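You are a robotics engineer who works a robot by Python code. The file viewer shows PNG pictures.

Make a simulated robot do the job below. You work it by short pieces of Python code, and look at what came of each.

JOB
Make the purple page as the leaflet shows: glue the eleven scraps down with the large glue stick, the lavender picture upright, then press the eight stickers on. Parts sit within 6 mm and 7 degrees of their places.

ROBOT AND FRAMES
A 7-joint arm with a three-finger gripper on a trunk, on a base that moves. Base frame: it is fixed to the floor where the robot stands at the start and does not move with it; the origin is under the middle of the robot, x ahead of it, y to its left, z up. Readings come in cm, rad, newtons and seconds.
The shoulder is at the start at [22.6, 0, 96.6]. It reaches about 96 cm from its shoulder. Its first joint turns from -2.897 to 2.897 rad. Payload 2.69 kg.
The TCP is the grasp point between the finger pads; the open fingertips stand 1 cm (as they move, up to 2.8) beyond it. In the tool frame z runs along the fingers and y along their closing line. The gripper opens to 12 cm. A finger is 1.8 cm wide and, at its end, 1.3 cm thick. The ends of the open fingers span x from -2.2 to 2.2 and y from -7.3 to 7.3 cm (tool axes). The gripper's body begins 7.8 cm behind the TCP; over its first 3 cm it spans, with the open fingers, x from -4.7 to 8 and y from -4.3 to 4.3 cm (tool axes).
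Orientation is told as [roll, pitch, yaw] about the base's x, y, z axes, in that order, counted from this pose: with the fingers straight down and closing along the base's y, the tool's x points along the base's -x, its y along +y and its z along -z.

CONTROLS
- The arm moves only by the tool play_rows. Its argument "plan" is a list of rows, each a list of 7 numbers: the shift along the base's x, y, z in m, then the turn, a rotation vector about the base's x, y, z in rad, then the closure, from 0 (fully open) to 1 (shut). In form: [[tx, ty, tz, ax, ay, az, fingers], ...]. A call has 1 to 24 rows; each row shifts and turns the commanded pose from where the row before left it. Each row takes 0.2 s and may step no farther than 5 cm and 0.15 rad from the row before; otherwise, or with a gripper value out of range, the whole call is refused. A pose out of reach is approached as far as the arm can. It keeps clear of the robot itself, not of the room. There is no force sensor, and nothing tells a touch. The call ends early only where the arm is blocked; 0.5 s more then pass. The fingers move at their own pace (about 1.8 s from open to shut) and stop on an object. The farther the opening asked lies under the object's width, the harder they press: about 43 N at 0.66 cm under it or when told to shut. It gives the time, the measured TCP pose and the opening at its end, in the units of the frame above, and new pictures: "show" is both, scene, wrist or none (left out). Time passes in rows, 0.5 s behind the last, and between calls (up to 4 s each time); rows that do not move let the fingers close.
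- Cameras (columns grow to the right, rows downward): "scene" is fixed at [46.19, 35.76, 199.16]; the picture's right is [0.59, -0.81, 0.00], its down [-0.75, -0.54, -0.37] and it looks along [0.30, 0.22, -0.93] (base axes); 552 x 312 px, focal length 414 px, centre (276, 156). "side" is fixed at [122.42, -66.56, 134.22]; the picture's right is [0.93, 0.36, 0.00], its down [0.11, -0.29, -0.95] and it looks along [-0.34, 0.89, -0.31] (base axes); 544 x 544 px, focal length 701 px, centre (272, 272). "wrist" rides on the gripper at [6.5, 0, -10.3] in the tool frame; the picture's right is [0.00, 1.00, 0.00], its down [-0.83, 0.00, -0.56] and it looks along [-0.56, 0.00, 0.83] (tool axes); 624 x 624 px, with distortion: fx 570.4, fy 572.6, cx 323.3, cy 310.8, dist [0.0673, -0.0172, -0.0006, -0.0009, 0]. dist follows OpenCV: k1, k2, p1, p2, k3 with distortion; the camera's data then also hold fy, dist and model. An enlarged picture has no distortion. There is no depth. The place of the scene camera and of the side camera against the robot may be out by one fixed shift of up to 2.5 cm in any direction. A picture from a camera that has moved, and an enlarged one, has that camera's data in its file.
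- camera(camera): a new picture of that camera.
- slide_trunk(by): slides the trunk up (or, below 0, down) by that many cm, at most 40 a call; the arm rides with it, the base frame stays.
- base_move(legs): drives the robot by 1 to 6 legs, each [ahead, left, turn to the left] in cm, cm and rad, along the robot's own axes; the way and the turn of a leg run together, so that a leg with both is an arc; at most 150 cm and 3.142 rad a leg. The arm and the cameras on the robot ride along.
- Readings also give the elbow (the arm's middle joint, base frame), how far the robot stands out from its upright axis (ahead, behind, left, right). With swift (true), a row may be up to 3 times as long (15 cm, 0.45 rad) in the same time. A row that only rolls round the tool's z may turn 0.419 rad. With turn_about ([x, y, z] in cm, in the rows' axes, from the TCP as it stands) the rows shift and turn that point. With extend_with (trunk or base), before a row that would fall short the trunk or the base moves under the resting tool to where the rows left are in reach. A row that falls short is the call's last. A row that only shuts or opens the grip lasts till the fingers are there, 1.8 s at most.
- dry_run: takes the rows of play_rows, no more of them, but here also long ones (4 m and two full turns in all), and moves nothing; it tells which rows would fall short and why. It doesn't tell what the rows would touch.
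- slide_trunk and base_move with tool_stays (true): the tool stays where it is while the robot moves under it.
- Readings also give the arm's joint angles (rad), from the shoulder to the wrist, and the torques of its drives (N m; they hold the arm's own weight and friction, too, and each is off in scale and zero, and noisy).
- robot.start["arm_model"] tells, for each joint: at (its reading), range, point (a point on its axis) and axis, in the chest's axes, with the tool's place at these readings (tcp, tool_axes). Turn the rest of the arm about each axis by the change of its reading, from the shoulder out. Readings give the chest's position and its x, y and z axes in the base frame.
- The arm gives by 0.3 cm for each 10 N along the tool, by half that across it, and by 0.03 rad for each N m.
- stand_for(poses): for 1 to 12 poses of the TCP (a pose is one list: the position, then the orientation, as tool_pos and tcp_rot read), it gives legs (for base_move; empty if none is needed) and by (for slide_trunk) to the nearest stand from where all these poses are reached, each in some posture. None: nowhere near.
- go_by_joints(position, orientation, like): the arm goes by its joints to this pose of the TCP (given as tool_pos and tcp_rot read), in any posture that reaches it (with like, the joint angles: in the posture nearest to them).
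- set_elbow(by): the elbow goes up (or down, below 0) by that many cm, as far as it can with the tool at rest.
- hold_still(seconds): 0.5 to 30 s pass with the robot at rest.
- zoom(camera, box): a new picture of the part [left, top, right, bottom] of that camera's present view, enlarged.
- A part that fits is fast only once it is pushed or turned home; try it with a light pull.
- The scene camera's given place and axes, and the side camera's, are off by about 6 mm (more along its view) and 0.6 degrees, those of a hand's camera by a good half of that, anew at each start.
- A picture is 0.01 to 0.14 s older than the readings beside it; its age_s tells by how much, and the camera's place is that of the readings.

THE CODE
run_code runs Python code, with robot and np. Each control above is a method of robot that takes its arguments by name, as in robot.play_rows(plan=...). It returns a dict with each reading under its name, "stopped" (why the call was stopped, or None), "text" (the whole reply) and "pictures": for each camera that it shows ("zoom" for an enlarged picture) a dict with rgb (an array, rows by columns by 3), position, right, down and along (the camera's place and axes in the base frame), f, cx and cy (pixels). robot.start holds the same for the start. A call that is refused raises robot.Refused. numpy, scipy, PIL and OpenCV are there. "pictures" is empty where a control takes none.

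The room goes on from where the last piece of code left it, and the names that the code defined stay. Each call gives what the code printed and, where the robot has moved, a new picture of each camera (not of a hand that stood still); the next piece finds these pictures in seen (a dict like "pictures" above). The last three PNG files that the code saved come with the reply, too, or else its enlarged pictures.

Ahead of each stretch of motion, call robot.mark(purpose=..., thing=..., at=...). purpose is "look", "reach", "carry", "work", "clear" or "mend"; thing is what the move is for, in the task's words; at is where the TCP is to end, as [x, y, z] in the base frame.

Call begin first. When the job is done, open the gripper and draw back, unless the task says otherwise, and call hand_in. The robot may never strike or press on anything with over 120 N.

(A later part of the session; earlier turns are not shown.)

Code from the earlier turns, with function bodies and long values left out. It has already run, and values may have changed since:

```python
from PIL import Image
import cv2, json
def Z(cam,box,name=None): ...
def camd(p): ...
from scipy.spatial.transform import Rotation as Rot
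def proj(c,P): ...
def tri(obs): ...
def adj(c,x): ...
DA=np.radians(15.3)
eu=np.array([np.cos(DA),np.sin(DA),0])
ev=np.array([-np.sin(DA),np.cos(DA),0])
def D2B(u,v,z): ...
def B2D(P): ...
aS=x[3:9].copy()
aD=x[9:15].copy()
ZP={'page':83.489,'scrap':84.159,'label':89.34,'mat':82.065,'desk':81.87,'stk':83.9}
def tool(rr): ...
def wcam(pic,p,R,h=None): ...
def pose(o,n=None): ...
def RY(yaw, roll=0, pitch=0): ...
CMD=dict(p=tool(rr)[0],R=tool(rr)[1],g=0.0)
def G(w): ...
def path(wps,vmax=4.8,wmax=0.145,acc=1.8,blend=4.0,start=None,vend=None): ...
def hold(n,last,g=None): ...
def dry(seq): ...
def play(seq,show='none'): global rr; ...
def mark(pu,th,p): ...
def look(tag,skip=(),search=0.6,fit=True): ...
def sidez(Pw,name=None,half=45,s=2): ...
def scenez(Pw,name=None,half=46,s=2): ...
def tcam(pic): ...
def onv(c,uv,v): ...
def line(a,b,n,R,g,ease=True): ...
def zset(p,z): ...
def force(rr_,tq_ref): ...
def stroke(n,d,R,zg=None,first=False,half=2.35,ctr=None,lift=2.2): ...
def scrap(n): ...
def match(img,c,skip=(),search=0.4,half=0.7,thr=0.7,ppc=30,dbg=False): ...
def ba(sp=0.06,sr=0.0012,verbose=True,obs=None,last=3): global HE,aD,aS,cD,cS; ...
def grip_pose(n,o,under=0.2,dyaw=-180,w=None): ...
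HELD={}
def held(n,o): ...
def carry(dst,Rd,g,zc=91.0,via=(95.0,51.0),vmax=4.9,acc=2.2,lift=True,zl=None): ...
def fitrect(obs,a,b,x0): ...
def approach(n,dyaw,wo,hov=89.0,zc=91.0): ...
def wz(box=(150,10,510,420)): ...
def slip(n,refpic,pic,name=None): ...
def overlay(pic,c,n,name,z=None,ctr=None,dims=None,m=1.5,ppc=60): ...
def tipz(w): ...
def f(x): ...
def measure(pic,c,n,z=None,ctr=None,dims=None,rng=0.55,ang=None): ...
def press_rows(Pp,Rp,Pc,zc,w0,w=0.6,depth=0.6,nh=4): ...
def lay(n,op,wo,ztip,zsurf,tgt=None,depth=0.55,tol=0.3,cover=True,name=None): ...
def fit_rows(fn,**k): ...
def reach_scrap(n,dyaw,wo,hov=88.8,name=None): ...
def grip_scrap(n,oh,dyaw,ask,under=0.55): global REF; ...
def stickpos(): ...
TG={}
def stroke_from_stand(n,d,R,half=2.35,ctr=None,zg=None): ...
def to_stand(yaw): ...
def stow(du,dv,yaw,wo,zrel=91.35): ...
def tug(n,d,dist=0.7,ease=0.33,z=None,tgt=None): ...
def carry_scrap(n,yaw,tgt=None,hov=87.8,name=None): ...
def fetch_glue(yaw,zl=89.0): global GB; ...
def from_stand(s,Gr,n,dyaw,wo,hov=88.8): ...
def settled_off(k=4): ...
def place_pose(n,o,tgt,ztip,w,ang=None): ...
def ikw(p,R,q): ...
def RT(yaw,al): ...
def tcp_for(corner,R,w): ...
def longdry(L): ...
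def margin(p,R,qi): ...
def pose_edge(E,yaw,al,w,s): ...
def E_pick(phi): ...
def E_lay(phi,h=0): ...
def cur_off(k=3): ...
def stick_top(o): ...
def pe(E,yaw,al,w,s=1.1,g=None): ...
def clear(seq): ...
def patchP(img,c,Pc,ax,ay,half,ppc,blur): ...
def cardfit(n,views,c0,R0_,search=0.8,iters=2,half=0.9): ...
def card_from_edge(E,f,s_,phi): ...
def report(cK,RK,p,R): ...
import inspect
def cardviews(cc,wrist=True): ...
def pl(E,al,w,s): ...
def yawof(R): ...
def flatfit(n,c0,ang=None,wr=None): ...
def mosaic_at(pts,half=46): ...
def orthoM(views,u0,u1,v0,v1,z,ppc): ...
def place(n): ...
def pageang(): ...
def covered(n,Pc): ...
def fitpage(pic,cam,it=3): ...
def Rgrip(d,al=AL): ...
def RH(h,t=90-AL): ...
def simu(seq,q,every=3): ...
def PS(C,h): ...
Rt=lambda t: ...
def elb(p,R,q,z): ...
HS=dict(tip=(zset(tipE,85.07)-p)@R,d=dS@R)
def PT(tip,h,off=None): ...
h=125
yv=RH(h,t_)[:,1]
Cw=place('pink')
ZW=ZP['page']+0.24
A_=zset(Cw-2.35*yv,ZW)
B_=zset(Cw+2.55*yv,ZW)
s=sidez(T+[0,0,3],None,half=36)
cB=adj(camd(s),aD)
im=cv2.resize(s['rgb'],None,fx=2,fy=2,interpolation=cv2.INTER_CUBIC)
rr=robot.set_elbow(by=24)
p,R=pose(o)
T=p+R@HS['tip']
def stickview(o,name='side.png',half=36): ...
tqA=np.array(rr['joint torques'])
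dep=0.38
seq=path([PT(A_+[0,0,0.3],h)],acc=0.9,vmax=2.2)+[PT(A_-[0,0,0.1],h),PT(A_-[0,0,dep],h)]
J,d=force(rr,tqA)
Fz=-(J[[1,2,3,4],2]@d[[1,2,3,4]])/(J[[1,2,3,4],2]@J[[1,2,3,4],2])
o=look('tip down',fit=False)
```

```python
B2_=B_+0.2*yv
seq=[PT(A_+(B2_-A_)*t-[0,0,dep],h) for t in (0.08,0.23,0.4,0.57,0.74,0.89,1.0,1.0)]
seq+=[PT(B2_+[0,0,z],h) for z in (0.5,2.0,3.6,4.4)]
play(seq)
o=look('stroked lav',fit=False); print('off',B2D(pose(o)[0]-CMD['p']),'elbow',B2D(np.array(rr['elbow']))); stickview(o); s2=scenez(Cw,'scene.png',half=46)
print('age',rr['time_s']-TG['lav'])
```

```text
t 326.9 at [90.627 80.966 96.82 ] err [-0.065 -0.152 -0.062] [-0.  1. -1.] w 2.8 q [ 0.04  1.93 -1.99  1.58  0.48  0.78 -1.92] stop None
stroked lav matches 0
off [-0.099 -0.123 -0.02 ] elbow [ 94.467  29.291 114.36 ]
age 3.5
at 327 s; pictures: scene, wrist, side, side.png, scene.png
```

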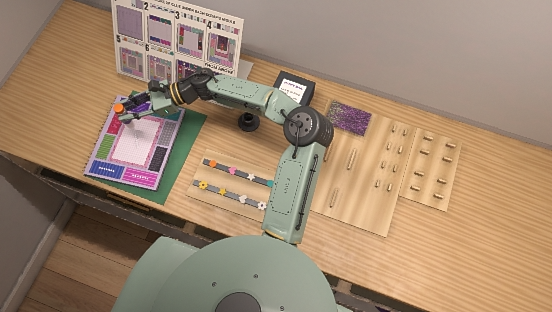

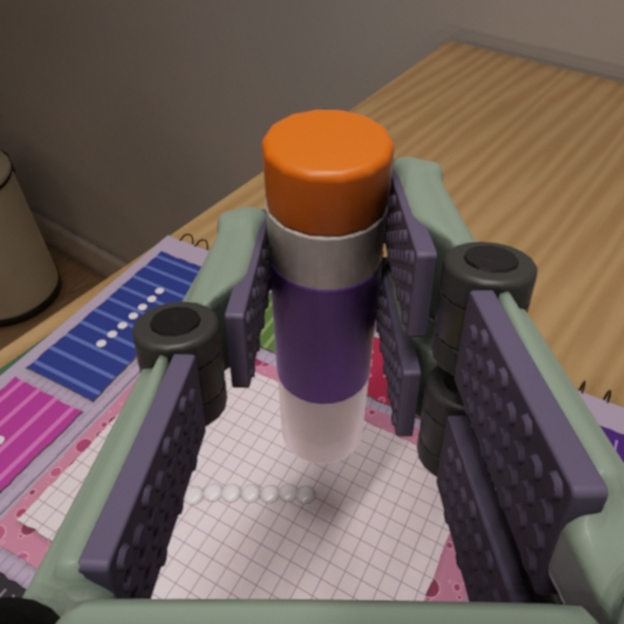

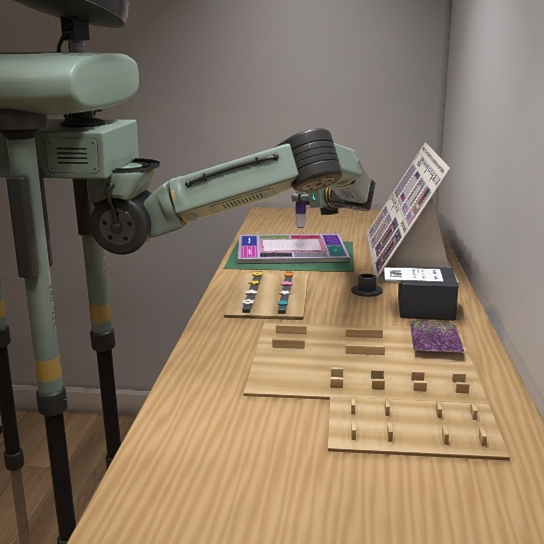

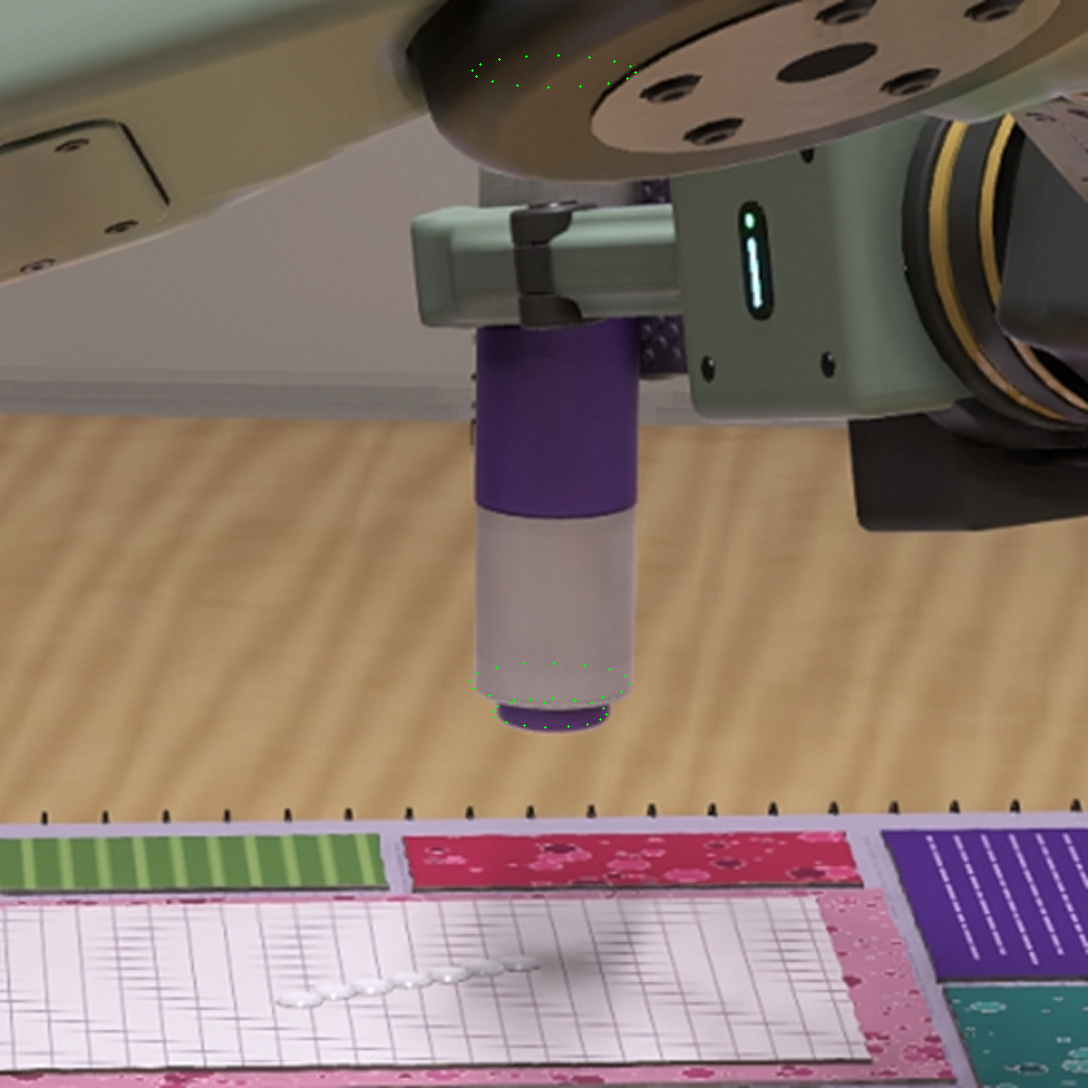

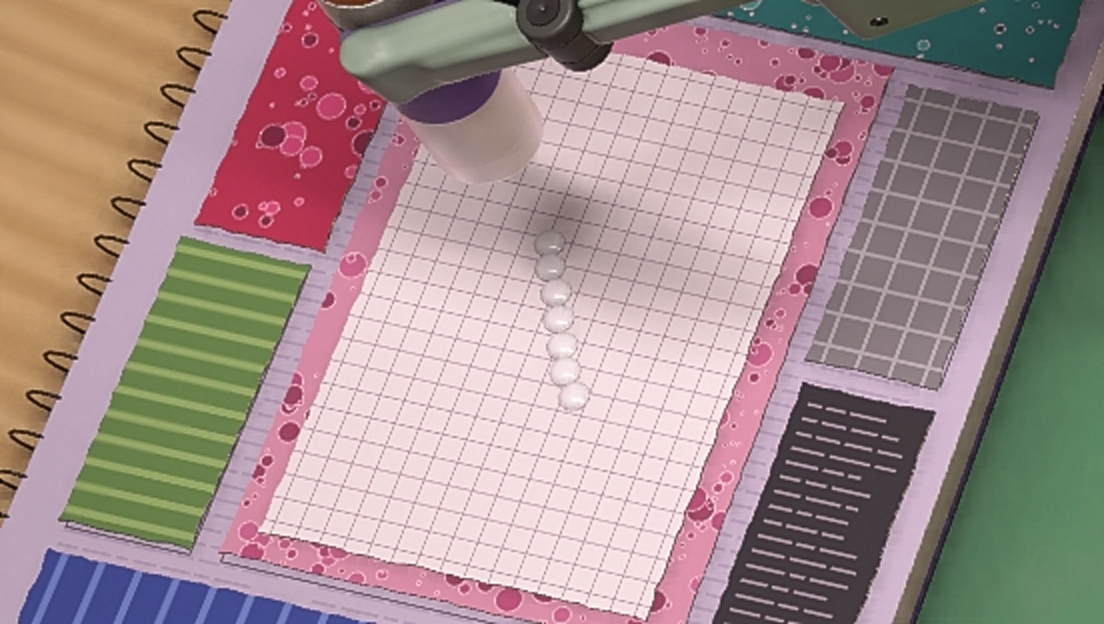

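```python
SB=D2B(106.06,51.28,0); offm=D2B(-0.08,-0.15,-0.03); h2=90
W=[PT(zset(B2_+0.12*(SB-B2_),90.5),121),PT(zset(B2_+0.9*(SB-B2_),90.5),93),PT(zset(SB,88.6),h2),PT(zset(SB,86.8),h2)]
seq=path(W,vmax=3.8,acc=1.1,blend=2.5)
qn=np.array(rr['joint angles']); simu(seq,qn,4)
if 'every row' not in dry(seq): raise RuntimeError
mark('carry','glue stick',PT(zset(SB,83.25),h2)[0]); play(seq)
o=look('sideways over stand',fit=False); p,R=pose(o); print('tip',B2D(p+R@HS['tip']),B2D(R@HS['d']),'elbow',B2D(np.array(rr['elbow'])),'age',rr['time_s']-TG['lav'])
a=sidez(zset(SB,86.5),None,half=22); b=Z('wrist',[212,340,432,560]); c=scenez(zset(SB,86),None,half=30)
Image.fromarray(np.hstack([cv2.resize(a['rgb'],(624,624)),b['rgb'],cv2.resize(c['rgb'][:,120:432],(624,624),interpolation=cv2.INTER_CUBIC)])).save('stand.png')
```

```text
0 [90.9 80.6 97.2] q [ 0.05  1.94 -1.98  1.59  0.49  0.78 -1.92] e 0.00 dq 0.01 elb [ 94.  29. 115.] wr [104.  62. 102.]
4 [95.8 70.6 99.1] q [ 0.38  2.01 -1.92  1.81  0.54  0.7  -1.96] e 0.00 dq 0.10 elb [ 92.  19. 117.] wr [105.  50. 104.]
8 [102.1  57.7  99.1] q [ 0.74  2.04 -1.89  1.95  0.58  0.69 -2.02] e 0.00 dq 0.08 elb [ 86.   8. 118.] wr [106.  35. 104.]
12 [106.2  49.3  95.9] q [ 0.9   1.99 -1.95  1.95  0.56  0.7  -2.08] e 0.00 dq 0.02 elb [ 83.   4. 117.] wr [106.  26. 101.]
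13 [106.2  49.3  95.4] q [ 0.9   1.99 -1.96  1.95  0.55  0.7  -2.09] e 0.00 dq 0.01 elb [ 83.   4. 116.] wr [106.  26. 100.]
14 rows: every row is in reach
t 330.1 at [106.149  49.215  95.36 ] err [-0.016 -0.115 -0.079] [-2.  1.  6.] w 2.8 q [ 0.95  1.87 -1.86  1.95  0.33  0.65 -1.91] stop None
sideways over stand matches 0
tip [106.094  51.266  86.74 ] [ 0.004  0.    -1.   ] elbow [ 82.811   1.388 112.88 ] age 6.7000000000000455
at 330 s; pictures: scene, wrist, side, stand.png
```

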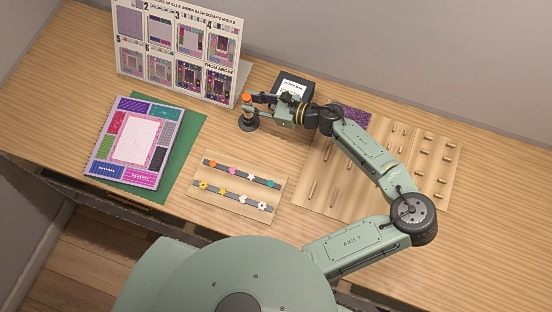

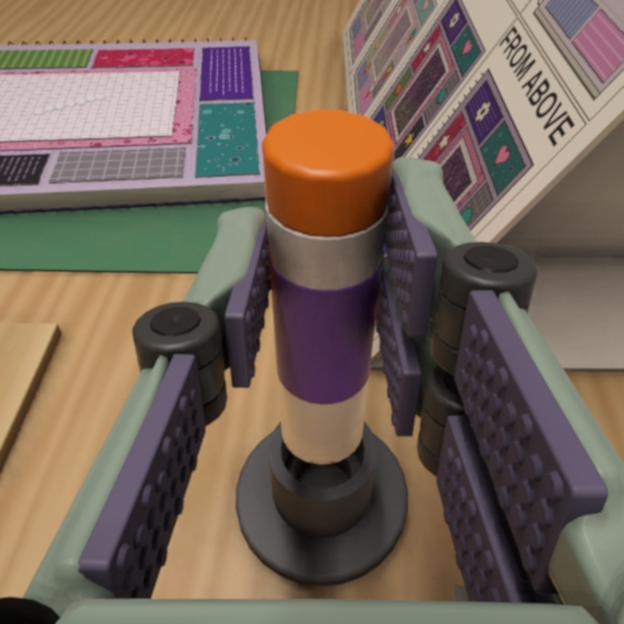

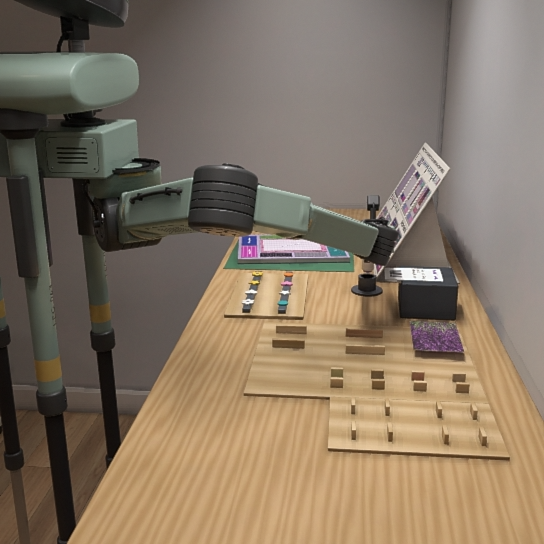

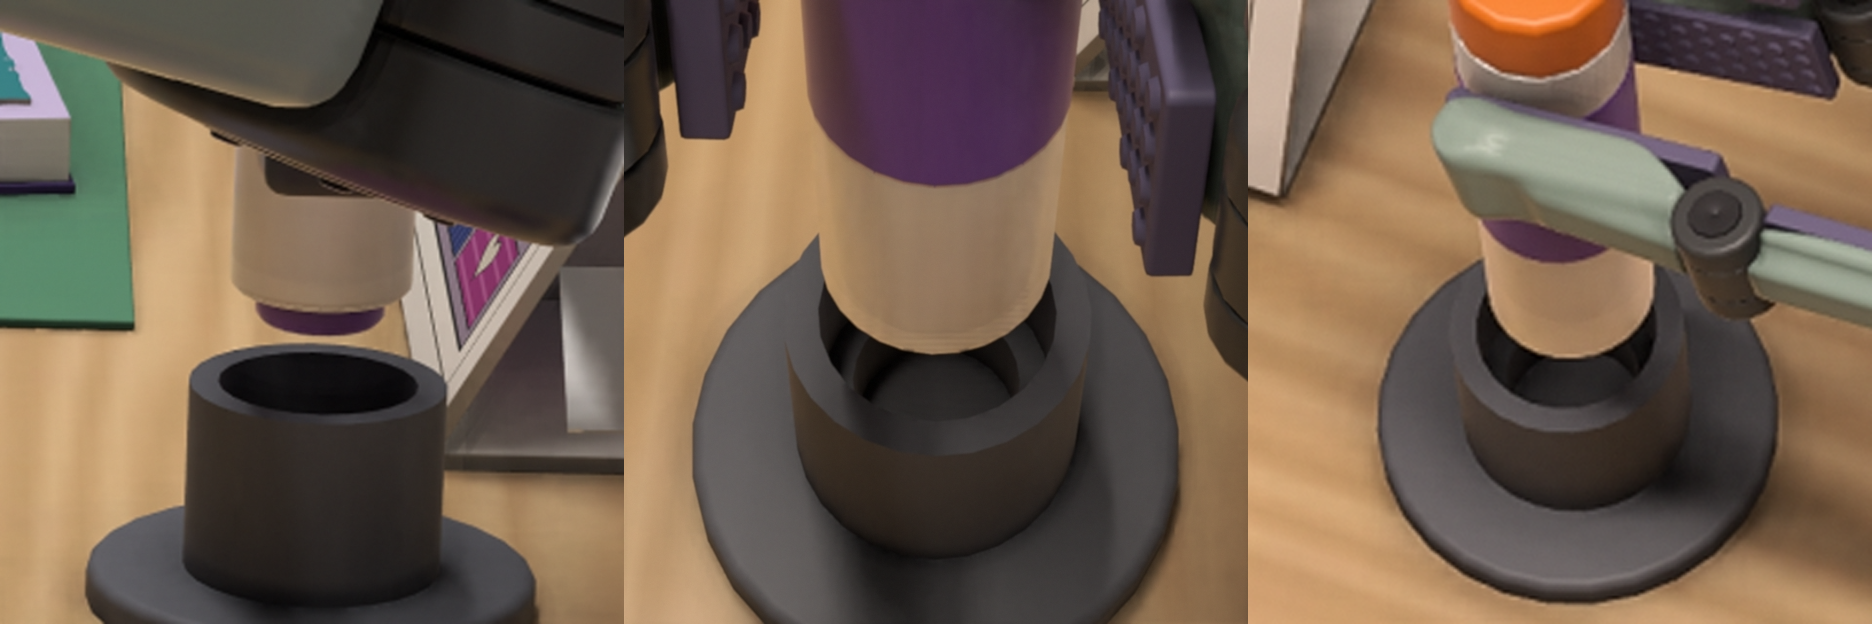

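```python
cW=tcam(b,p,R) if 'tcam' in globals() else None
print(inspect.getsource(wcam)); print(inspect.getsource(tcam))
cAa=adj(camd(a),aD); cCc=adj(camd(c),aS)
bore=tri([(cAa,(318.5*544/624,382.5*544/624)),(cCc,(120+(1567-1248)/2,326/2))]); print('bore',B2D(bore))
```

```text
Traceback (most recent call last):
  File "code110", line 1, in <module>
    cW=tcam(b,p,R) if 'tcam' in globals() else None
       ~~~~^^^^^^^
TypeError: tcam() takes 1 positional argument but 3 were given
at 330 s; pictures: none, as the robot has not moved
```

```python
cAa=adj(camd(a),aD); cCc=adj(camd(c),aS)
bore=tri([(cAa,(318.5*544/624,382.5*544/624)),(cCc,(120+(1567-1248)/2,326/2))]); print('bore',B2D(bore))
cW=wcam(b,p,R); T=p+R@HS['tip']; dd=R@HS['d']
def circ(im,cam,C,r,s=1,col=(0,255,0)):
    for an in np.linspace(0,2*np.pi,40,endpoint=False):
        x,y=proj(cam,C+r*(np.cos(an)*eu+np.sin(an)*ev))[0]*s; cv2.circle(im,(int(x),int(y)),1,col,-1)
ims=[]
for pic,cam,s_ in((b,cW,1.5),(c,cCc,3)):
    im=cv2.resize(pic['rgb'],None,fx=s_,fy=s_,interpolation=cv2.INTER_CUBIC)
    circ(im,cam,zset(SB,bore[2]),1.53,s_); circ(im,cam,T-0.62*dd,1.38,s_,(255,0,0)); circ(im,cam,T-4.07*dd,1.4,s_,(255,0,0)); ims.append(im)
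Image.fromarray(np.hstack([ims[0],ims[1][:,360:1296]])).save('stand.png')
```

```text
bore [106.068  51.269  85.576]
at 330 s; pictures: stand.png
```

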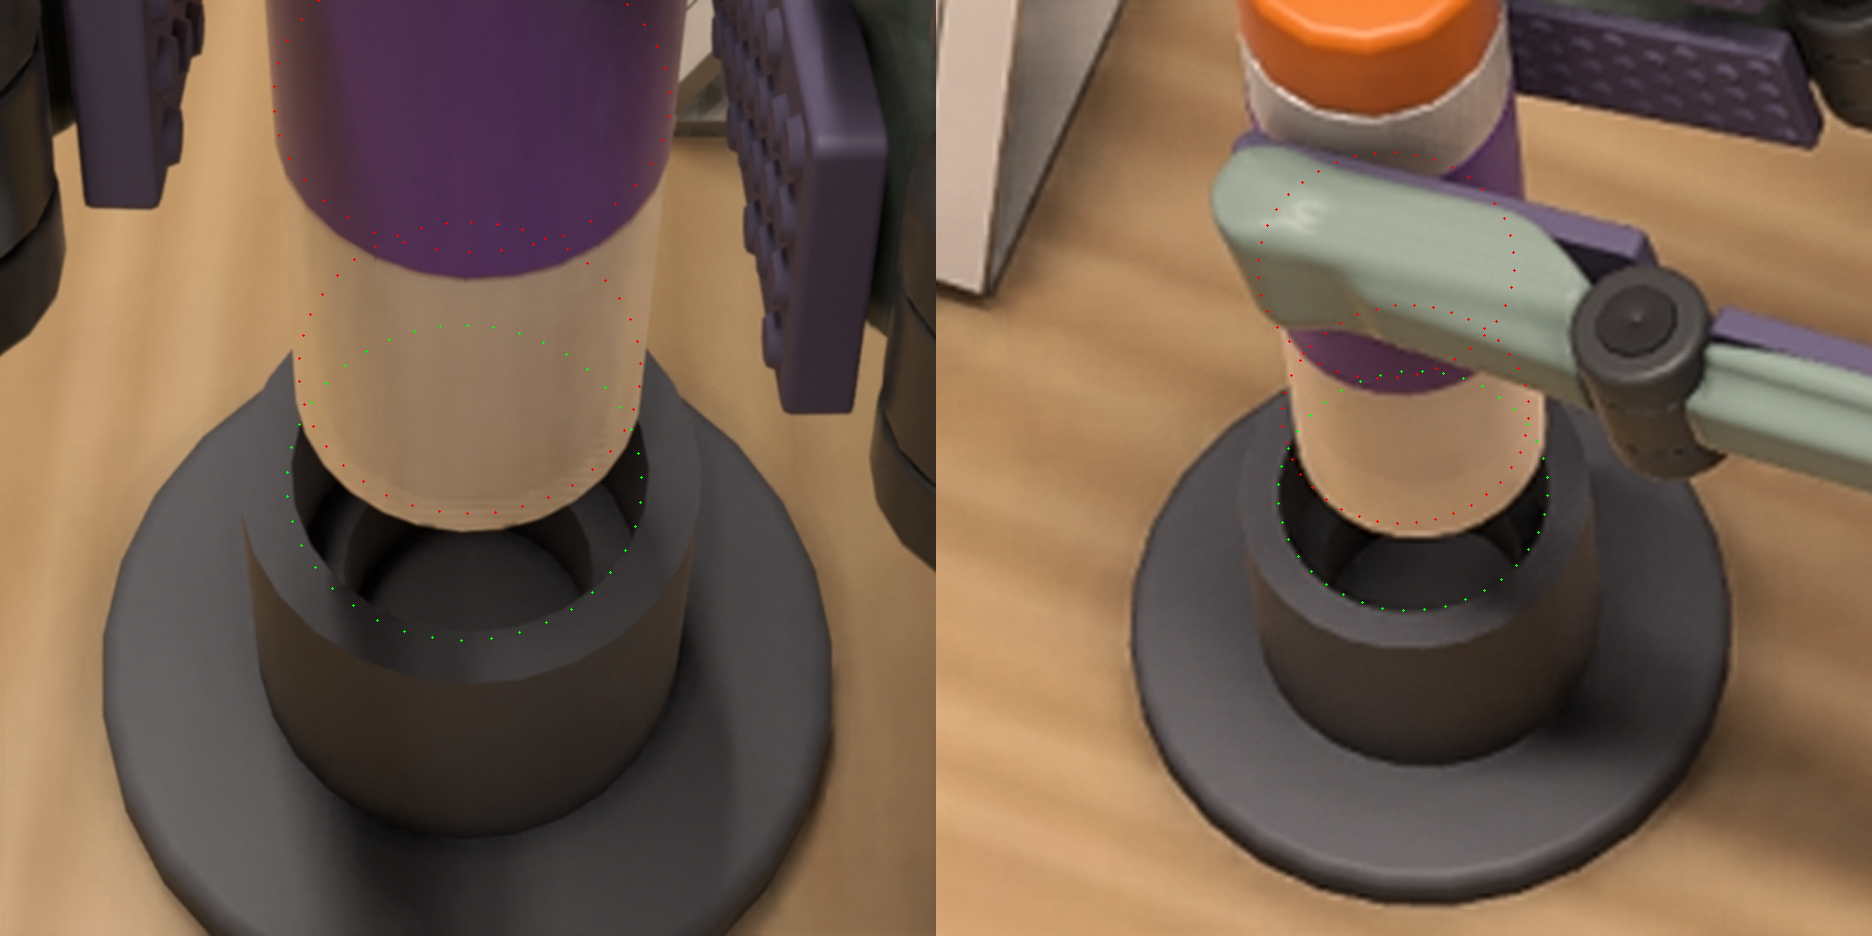

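```python
SB2=SB+0.17*ev-0.03*eu; tq0=np.array(rr['joint torques'])
play([PT(zset(SB2,z),h2) for z in (86.6,86.0,85.3,84.6,83.95,83.55,83.35)])
J,d=force(rr,tq0); print('F',B2D(-np.linalg.lstsq(J[:6],d[:6],rcond=None)[0]),d.round(2))
o=look('stick in stand',fit=False); p,R=pose(o); print('tip',B2D(p+R@HS['tip']),'off',B2D(p-CMD['p']),'elbow',B2D(np.array(rr['elbow'])),'age',rr['time_s']-TG['lav'])
# the way on to the lavender picture
cl,al_,bl_,angl=scrap('lav'); Rl=RY(-90+angl); R_=CMD['R']; P0=CMD['p']; go=G(4.8); gw=G(10.0)
rv=Rot.from_matrix(Rl@R_.T).as_rotvec(); Rt=lambda t: Rot.from_rotvec(rv*t).as_matrix()@R_
Hl=zset(cl,88.6-2.75+tipz(10.0))
s4=hold(2,(P0,R_,go))+path([(P0-5.2*ev+[0,0,3.5],R_,go),(D2B(109.5,36,97.5),Rt(0.45),gw),(D2B(116,25.5,93),Rt(0.9),gw),(zset(Hl,Hl[2]+2),Rl,gw),(Hl,Rl,gw)],start=(P0,R_,go),vmax=4.4,acc=1.4,blend=3)
simu(s4,np.array(rr['joint angles']),3); dry(s4)
def handpts(p_,R2,w):
    P=[[x,y,z] for x in(-2.2,2.2) for y in(-w/2-1.3,0,w/2+1.3) for z in(tipz(w),-1)]+[[x,y,z] for x in(-2.2,2.2) for y in(-w/2-2,w/2+2) for z in(-2,-3.5)]+[[x,y,z] for x in(-2.7,2.7) for y in(-4.3,4.3) for z in(-7.8,-12)]+[[-4.7,y,z] for y in(-1.7,1.7) for z in(-7.8,-12)]+[[8,y,z] for y in(-1.7,1.7) for z in(-7.8,-12)]
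    return B2D(p_+np.array(P)@R2.T)
for p_,R2,g_ in s4:
    Dk=handpts(p_,R2,12*(1-g_)); e=np.maximum(np.maximum([109.1,34.4,80]-Dk,Dk-[124,46.5,89.55]),0); ds=np.hypot(np.maximum(np.hypot(Dk[:,0]-106.06,Dk[:,1]-51.28)-1.4,0),np.maximum(Dk[:,2]-94.6,0))
    print('%.1f/%.1f'%(np.linalg.norm(e,axis=1).min(),ds.min()),end=' ')
```

```text
t 332.0 at [105.992  49.247  91.99 ] err [-0.143 -0.252  0.001] [-1.  0.  3.] w 2.8 q [ 0.93  1.8  -1.91  1.94  0.28  0.63 -1.94] stop None
F [ 2.093  0.678 -0.719] [ 0.25  0.07  0.13  0.83 -0.04  0.14 -0.05]
stick in stand matches 0
tip [105.947  51.408  83.363] off [-0.153 -0.18  -0.014] elbow [ 83.595   1.183 110.35 ] age 8.600000000000023
0 [106.1  49.5  92. ] q [ 0.93  1.8  -1.9   1.94  0.29  0.62 -1.94] e 0.00 dq 0.01 elb [ 84.   1. 110.] wr [106.  26.  97.]
3 [106.1  47.   93.7] q [ 0.98  1.84 -1.89  1.94  0.29  0.69 -1.92] e 0.00 dq 0.04 elb [ 82.   0. 112.] wr [106.  24.  99.]
6 [107.7  40.4  96.4] q [ 1.02  2.15 -1.92  1.87  0.22  0.84 -1.74] e 0.00 dq 0.12 elb [ 79.   3. 122.] wr [108.  20. 108.]
9 [110.5  34.4  96.8] q [ 1.01  2.15 -1.77  1.71 -0.37  1.04 -1.24] e 0.00 dq 0.16 elb [ 79.   4. 122.] wr [110.  20. 115.]
12 [115.   27.1  93.7] q [ 0.86  2.15 -1.85  1.53 -0.75  1.25 -1.09] e 0.00 dq 0.12 elb [ 82.   7. 122.] wr [115.  22. 117.]
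15 [117.4  22.   88.2] q [ 0.75  2.12 -2.01  1.46 -0.94  1.26 -1.07] e 0.00 dq 0.02 elb [ 85.   9. 121.] wr [117.  22. 112.]
16 [117.4  22.   87.6] q [ 0.75  2.11 -2.02  1.46 -0.95  1.26 -1.06] e 0.00 dq 0.01 elb [ 85.   9. 120.] wr [117.  22. 111.]
17 rows: every row is in reach
0.9/0.0 0.9/0.0 1.2/0.0 1.7/0.6 3.0/4.0 3.7/5.9 4.1/7.6 4.5/9.4 4.9/11.2 4.5/12.9 5.0/15.0 4.8/17.5 5.4/20.1 7.4/20.9 9.2/21.9 7.8/22.1 7.3/22.0
at 332 s; pictures: scene, wrist, side
```

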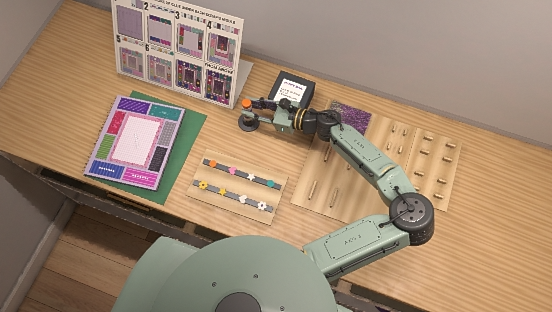

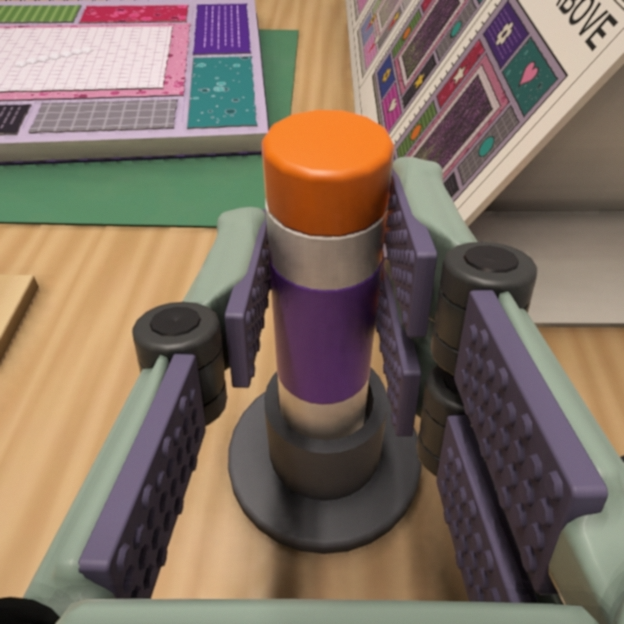

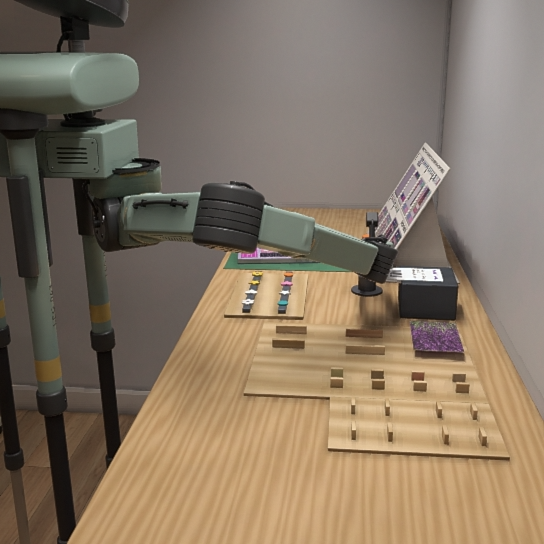

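```python
go=G(4.4)
s4=hold(2,(P0,R_,go))+path([(P0-5.2*ev+[0,0,3.5],R_,go),(D2B(109.5,36,97.5),Rt(0.45),gw),(D2B(116,25.5,93),Rt(0.9),gw),(zset(Hl,Hl[2]+2),Rl,gw),(Hl,Rl,gw)],start=(P0,R_,go),vmax=4.4,acc=1.4,blend=3)
mark('clear','glue stick',s4[4][0]); play(s4[:2])
if rr['gripper_width']<4.0: raise RuntimeError('not open')
mark('reach','lavender picture',zset(Hl,85.8)); play(s4[2:])
oh=look('over lav'); print('off',B2D(pose(oh)[0]-CMD['p']),'elbow',B2D(np.array(rr['elbow'])))
c,a,b,ang=scrap('lav'); print(B2D(c),a,b,ang)
m=measure(oh['pic'],oh['c'],'lav',z=ZP['scrap'],ctr=B2D(c),dims=(a,b),ang=ang)
st=sidez(zset(stickpos(),88),'side.png',half=40); print('age',rr['time_s']-TG['lav'])
```

```text
t 332.9 at [105.992  49.247  91.98 ] err [-0.143 -0.252 -0.009] [-1.  0.  3.] w 4.37 q [ 0.93  1.8  -1.91  1.94  0.28  0.63 -1.94] stop None
t 336.3 at [117.352  21.61   87.6  ] err [-0.061 -0.4   -0.05 ] [ 8.  5. -1.] w 9.99 q [ 0.83  1.93 -1.77  1.46 -1.18  1.42 -0.97] stop None
over lav matches 40
rms 0.383 HE [ 0.271 -0.08  -0.241] [-1.788 -1.616 12.135] Z [83.552 84.273 89.525 84.036] 0.024
  over white 46 [ 0.008  0.011 -0.006] [ 0.525 -0.23   0.424]
  over stand 6 [0.028 0.02  0.021] [ 0.033 -0.025  0.663]
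  over lav 40 [-0.071  0.053  0.088] [-0.142 -0.06  -0.99 ]
off [-0.074 -0.299  0.046] elbow [ 85.377   5.195 115.01 ]
[117.414  22.007  84.273] 8.443993801393441 13.076896099091782 -1.7299361961940873
lav off: du -0.07 dv -0.04 cm, -0.5 deg (inliers 37/60)
age 12.900000000000034
at 336 s; pictures: scene, wrist, side, side.png
```

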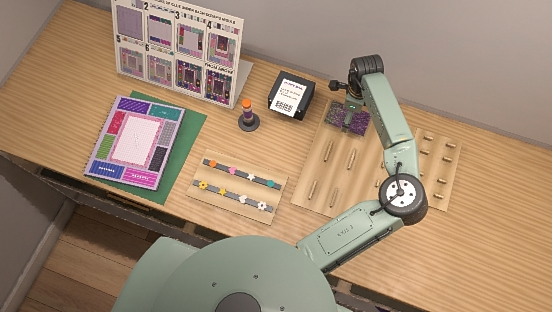

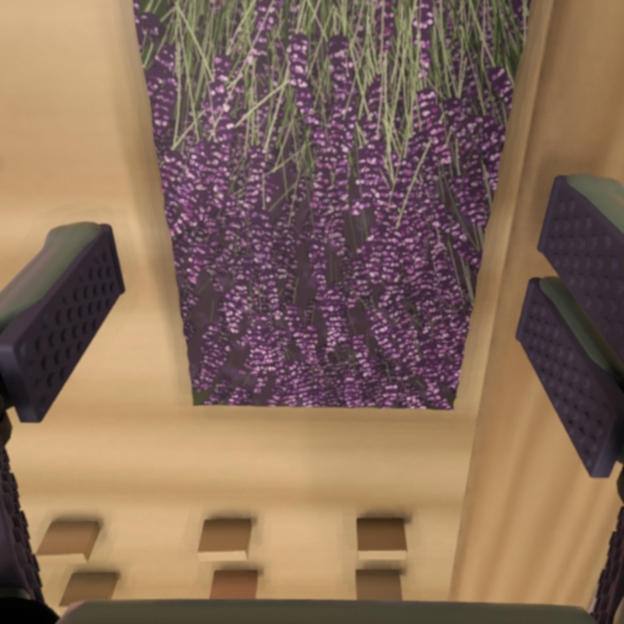

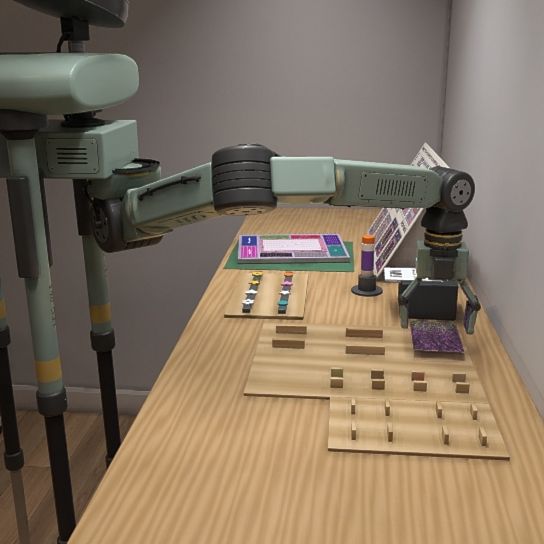

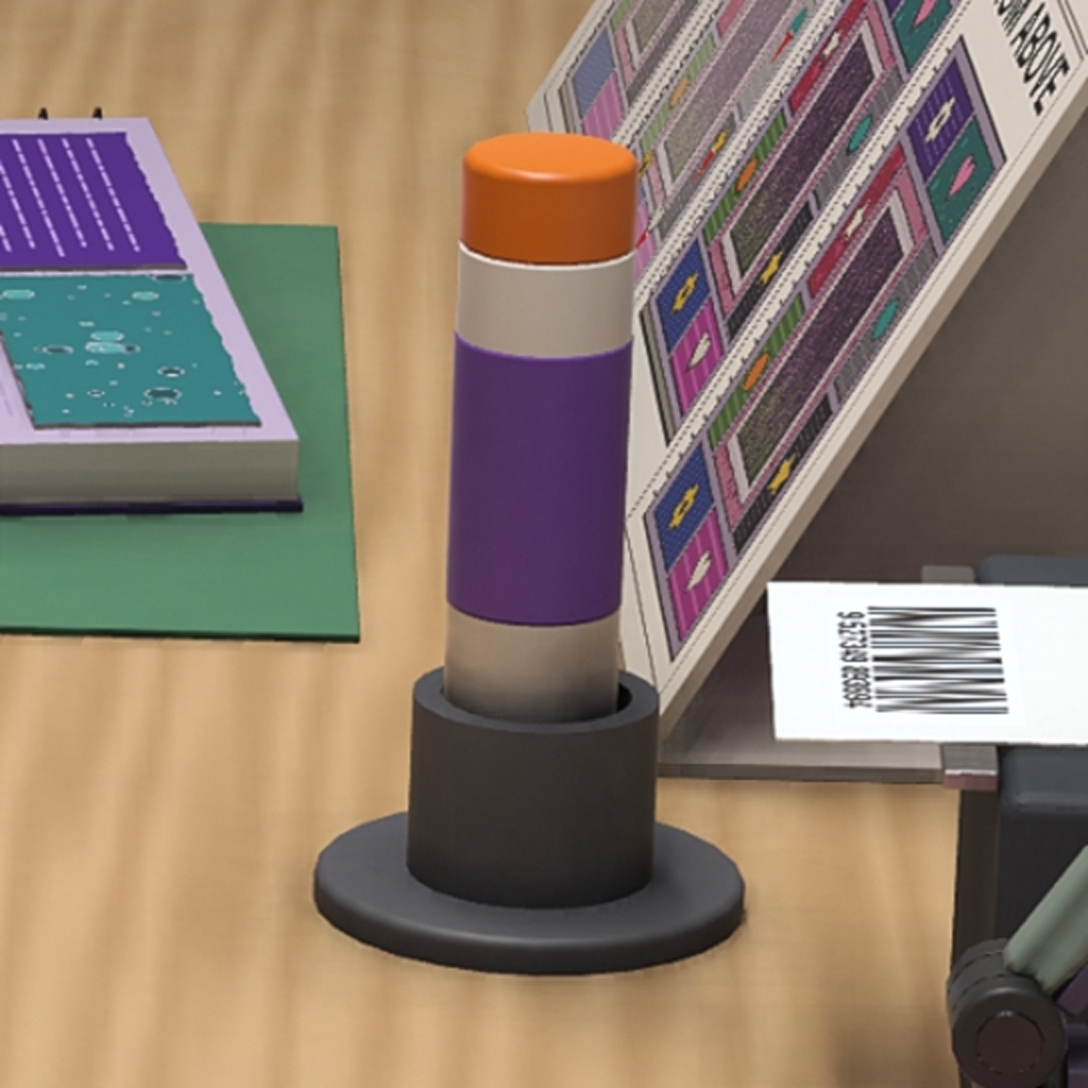

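```python
og=grip_scrap('lav',oh,-90,8.24,under=0.62)
s=sidez(scrap('lav')[0]+[0,0,1],'side.png',half=50); print('age',rr['time_s']-TG['lav'], B2D(pose(og)[0]))
zz=scenez(place('pink'),None,half=62); fitpage(zz,adj(camd(zz),aS),it=2)
```

```text
t 338.2 at [117.395  22.148  85.75 ] err [-0.092 -0.158  0.014] [ 4.  4. -2.] w 8.61 q [ 0.82  1.91 -1.79  1.48 -1.21  1.4  -0.95] stop None
grip lav matches 0
in tool [-0.001 -0.001  1.509] yaw off -89.99951104253509
lav off: du -0.09 dv -0.27 cm, 0.0 deg (inliers 34/62)
held [-0.271 -0.085  1.509] w 8.61
age 14.800000000000011 [117.414  22.007  85.782]
white off: du 0.02 dv 0.04 cm, -0.1 deg (inliers 94/96)
white off: du 0.01 dv 0.04 cm, -0.1 deg (inliers 94/96)
page shift [-0.321  3.403  0.   ] turn 7.116165428876068
at 338 s; pictures: scene, wrist, side, side.png
```

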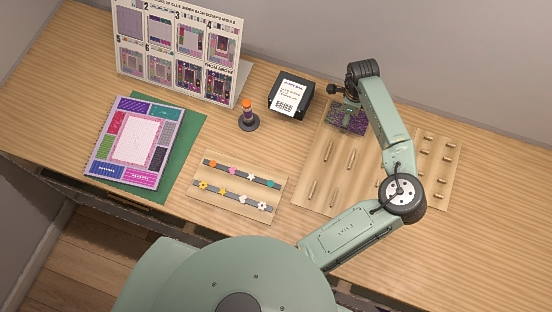

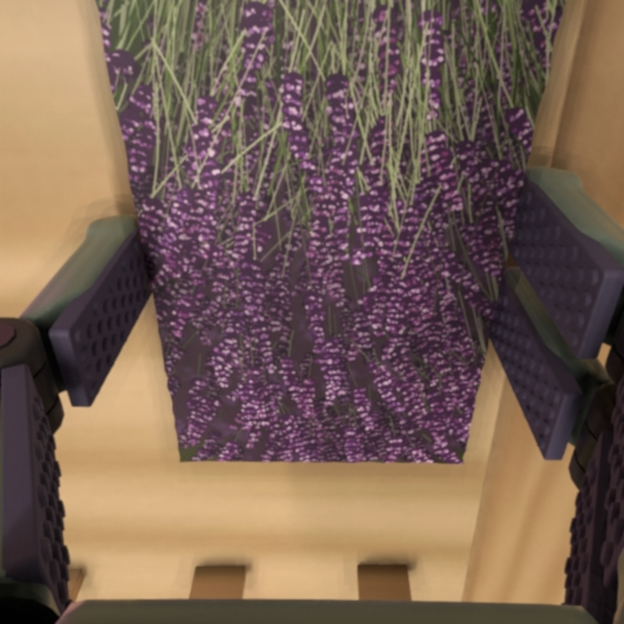

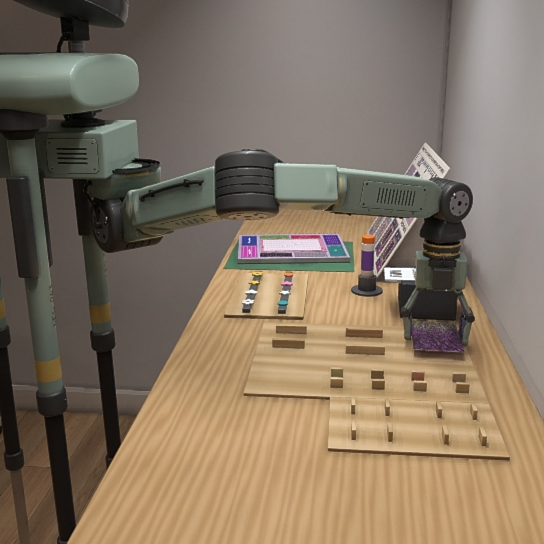

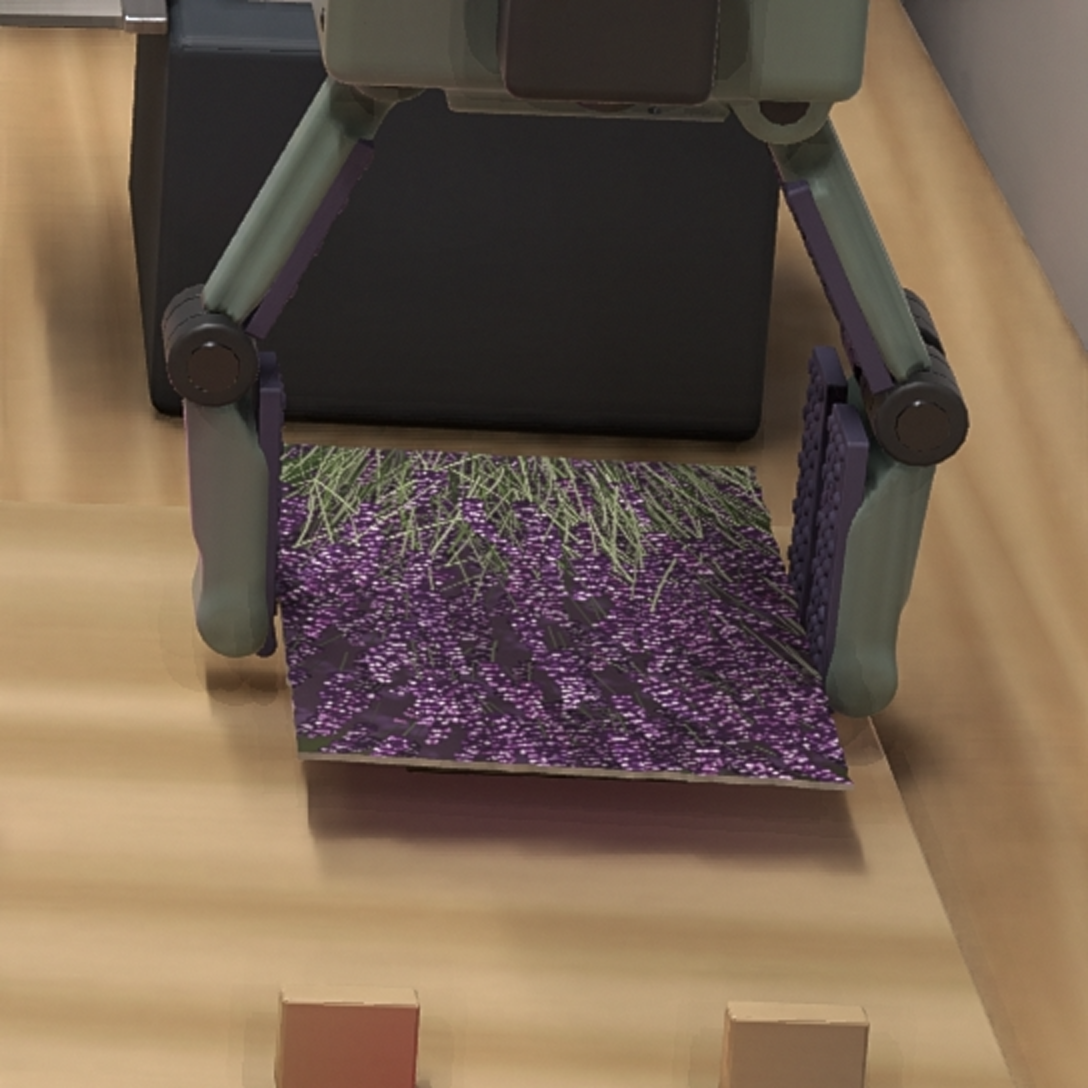

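```python
n='lav'; TL=place('pink')+0.05*eu; w0=rr['gripper_width']; g=CMD['g']
Rd=RY(pageang()); H=zset(TL-Rd@(HELD[n]['c']*[0.5,0.5,1]),88.0-2.8+tipz(w0)); R_=CMD['R']; P0=CMD['p']
rv=Rot.from_matrix(Rd@R_.T).as_rotvec(); Rt=lambda t: Rot.from_rotvec(rv*t).as_matrix()@R_
seq=fit_rows(lambda **k:path([(zset(P0,88.6),R_,g),(D2B(99,24.5,89.3),Rt(0.18),g),(D2B(91.5,49,89.3),Rt(0.55),g),(zset(H,88.9),Rd,g),(H,Rd,g)],blend=7,**k))
cs=np.array([[x,y,1.5] for x in np.linspace(-6.6,6.6,7) for y in(-5.7,0,5.7)])
for p_,R2,g_ in seq:
    Dk=B2D(p_+cs@R2.T); e=np.maximum(np.maximum([109.1,34.4,80]-Dk,Dk-[124,46.5,89.55]),0); print('%.1f/%.1f'%(np.linalg.norm(e,axis=1).min(),(np.hypot(Dk[:,0]-106.06,Dk[:,1]-51.28)-1.4).min()),end=' ')
if 'every row' not in dry(seq) or len(seq)>24: raise RuntimeError
mark('carry','lavender picture',H-[0,0,1.4]); play(seq)
op=look('lav over page',fit=False); p,R=pose(op); print('off',B2D(p-CMD['p']),'w',rr['gripper_width'])
if rr['gripper_width']<w0-0.1: raise RuntimeError('lost')
c0=p+R@HELD[n]['c']; Rk=Rot.from_euler('z',DA+np.radians(90+pageang())).as_matrix()
V=cardviews(c0); cL,RL=cardfit('lav',V,c0,Rk); print('fixed cams: in tool',(cL-p)@R,'vs',HELD[n]['c'],'off target',B2D(cL-TL),np.degrees(Rot.from_matrix(RL@Rk.T).as_rotvec()))
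cL2,RL2=cardfit('lav',[(op['pic'],op['c'])],c0,Rk); print('wrist: in tool',(cL2-p)@R,np.degrees(Rot.from_matrix(RL2@Rk.T).as_rotvec()))
s=sidez(c0,'side.png',half=48); print('age',rr['time_s']-TG['lav'])
```

```text
5.3/21.6 5.3/21.4 4.7/20.7 3.8/20.0 2.9/18.4 4.8/16.4 6.7/14.0 6.3/11.4 5.4/10.1 6.5/8.8 7.7/6.4 9.5/4.4 13.2/6.5 15.7/9.4 17.4/11.2 20.3/13.5 24.0/16.9 28.1/21.1 31.9/24.9 33.3/26.3 33.3/26.3 21 rows: every row is in reach
t 342.9 at [86.966 80.962 87.38 ] err [-0.101 -0.181 -0.027] [-3.  1. -4.] w 8.61 q [-0.41  1.78 -1.62  1.38 -1.35  1.56 -1.49] stop None
lav over page matches 0
off [-0.203 -0.202 -0.055] w 8.61
matches [7, 24] res 0.12
fixed cams: in tool [-0.195  0.067  1.357] vs [-0.271 -0.085  1.509] off target [-0.158 -0.089  2.443] [-0.601 -0.089  0.015]
matches [40] res 0.07
wrist: in tool [-0.099  0.032  1.402] [-0.595 -0.092  0.037]
age 19.5
at 343 s; pictures: scene, wrist, side, side.png
```

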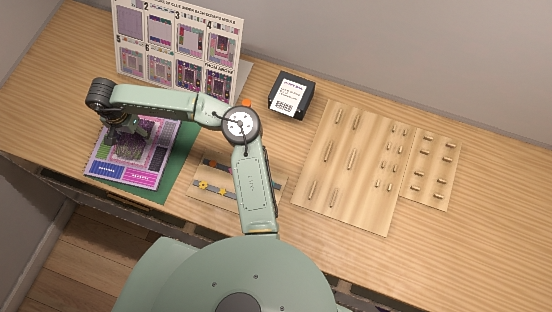

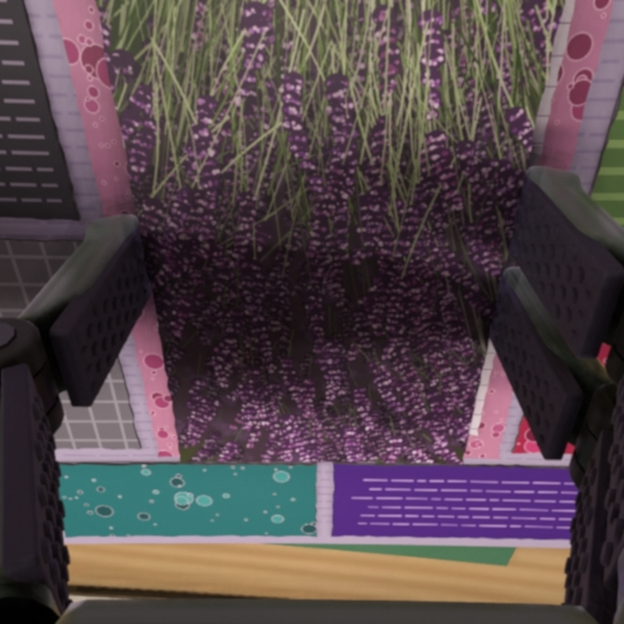

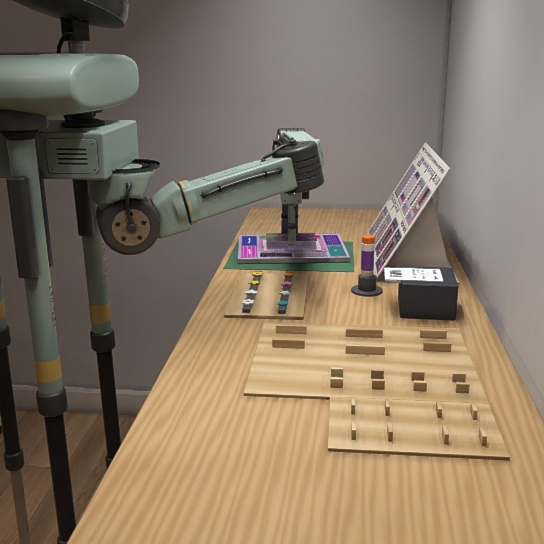

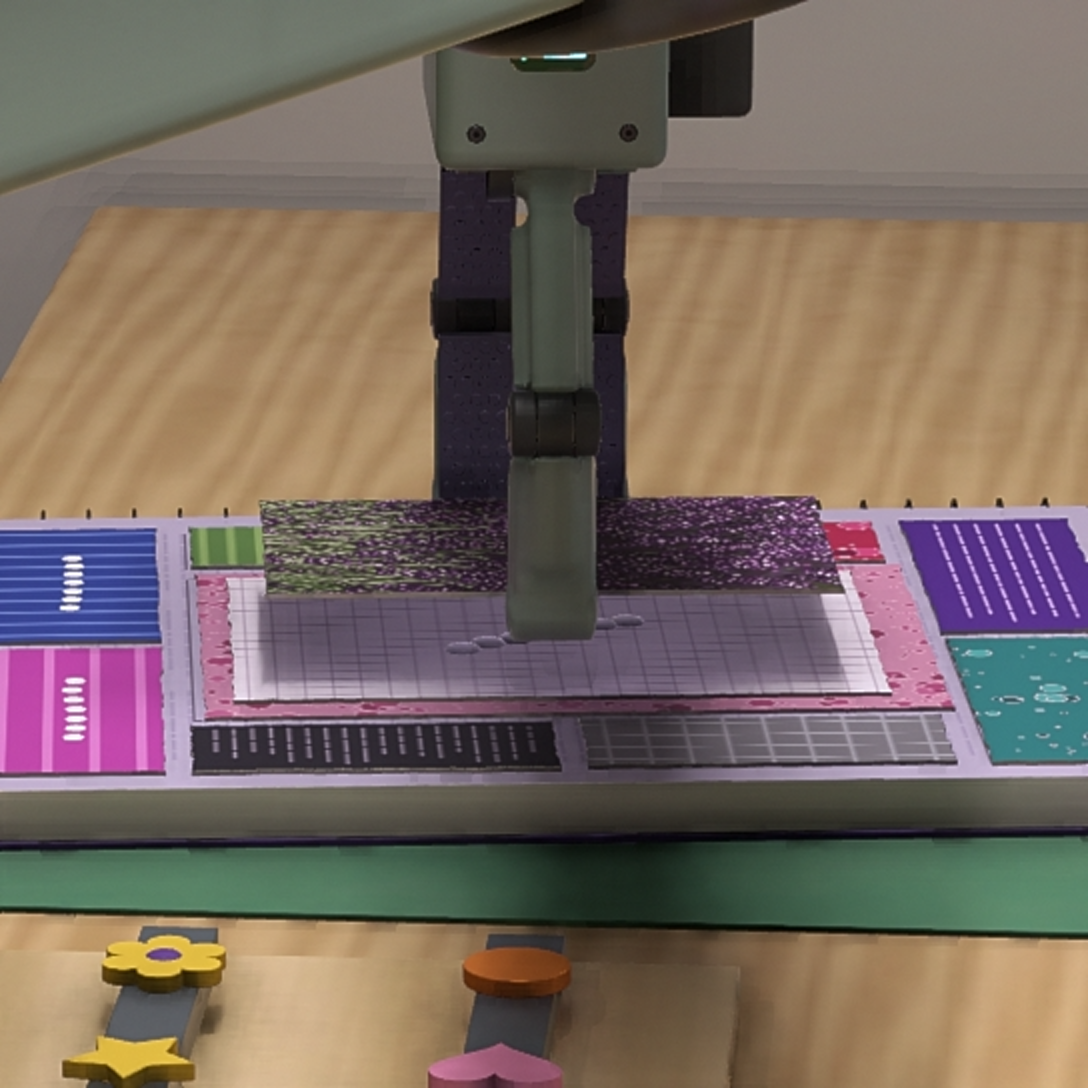

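```python
HELD['lav']['c']=np.array([-0.10,0.04,1.4])
o=lay('lav',op,9.7,ZW+0.08,ZP['page']+0.36,tgt=TL,depth=0.6,name='lavender picture',tol=0.4,cover=False)
print('age',rr['time_s']-TG['lav'])
s=sidez(TL,'side.png',half=48); s2=scenez(TL,'scene.png',half=52)
V=cardviews(TL); cL,RL=cardfit('lav',V,zset(TL,83.91),Rk); print('off place',B2D(cL-place('pink')),np.degrees(Rot.from_matrix(RL@Rk.T).as_rotvec()))
```

```text
t 344.4 at [87.133 81.154 86.13 ] err [-0.106 -0.13  -0.009] [-2.  2.  0.] w 9.7 q [-0.42  1.77 -1.64  1.38 -1.36  1.54 -1.5 ] stop None
lav laid matches 0
rms 0.386 HE [ 0.271 -0.081 -0.241] [-1.779 -1.61  12.145] Z [83.553 84.274 89.526 84.037] 0.024
  over white 46 [ 0.008  0.011 -0.006] [ 0.522 -0.228  0.428]
  over stand 6 [0.028 0.02  0.021] [ 0.033 -0.025  0.661]
  over lav 40 [-0.071  0.053  0.088] [-0.141 -0.062 -0.988]
lav off: du 0.02 dv 0.05 cm, 0.4 deg (inliers 47/64)
t 347.1 at [87.303 81.284 86.59 ] err [-0.106 -0.035  0.514] [2. 0. 1.] w 0.39 q [-0.42  1.77 -1.63  1.37 -1.36  1.55 -1.5 ] stop None
press N 11.17213630212002
lav pressed matches 0
age 23.700000000000045
matches [15, 24] res 0.12
off place [0.009 0.09  0.347] [-0.012 -0.032  0.709]
at 347 s; pictures: scene, wrist, side, ov_lav.png, side.png, scene.png
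```

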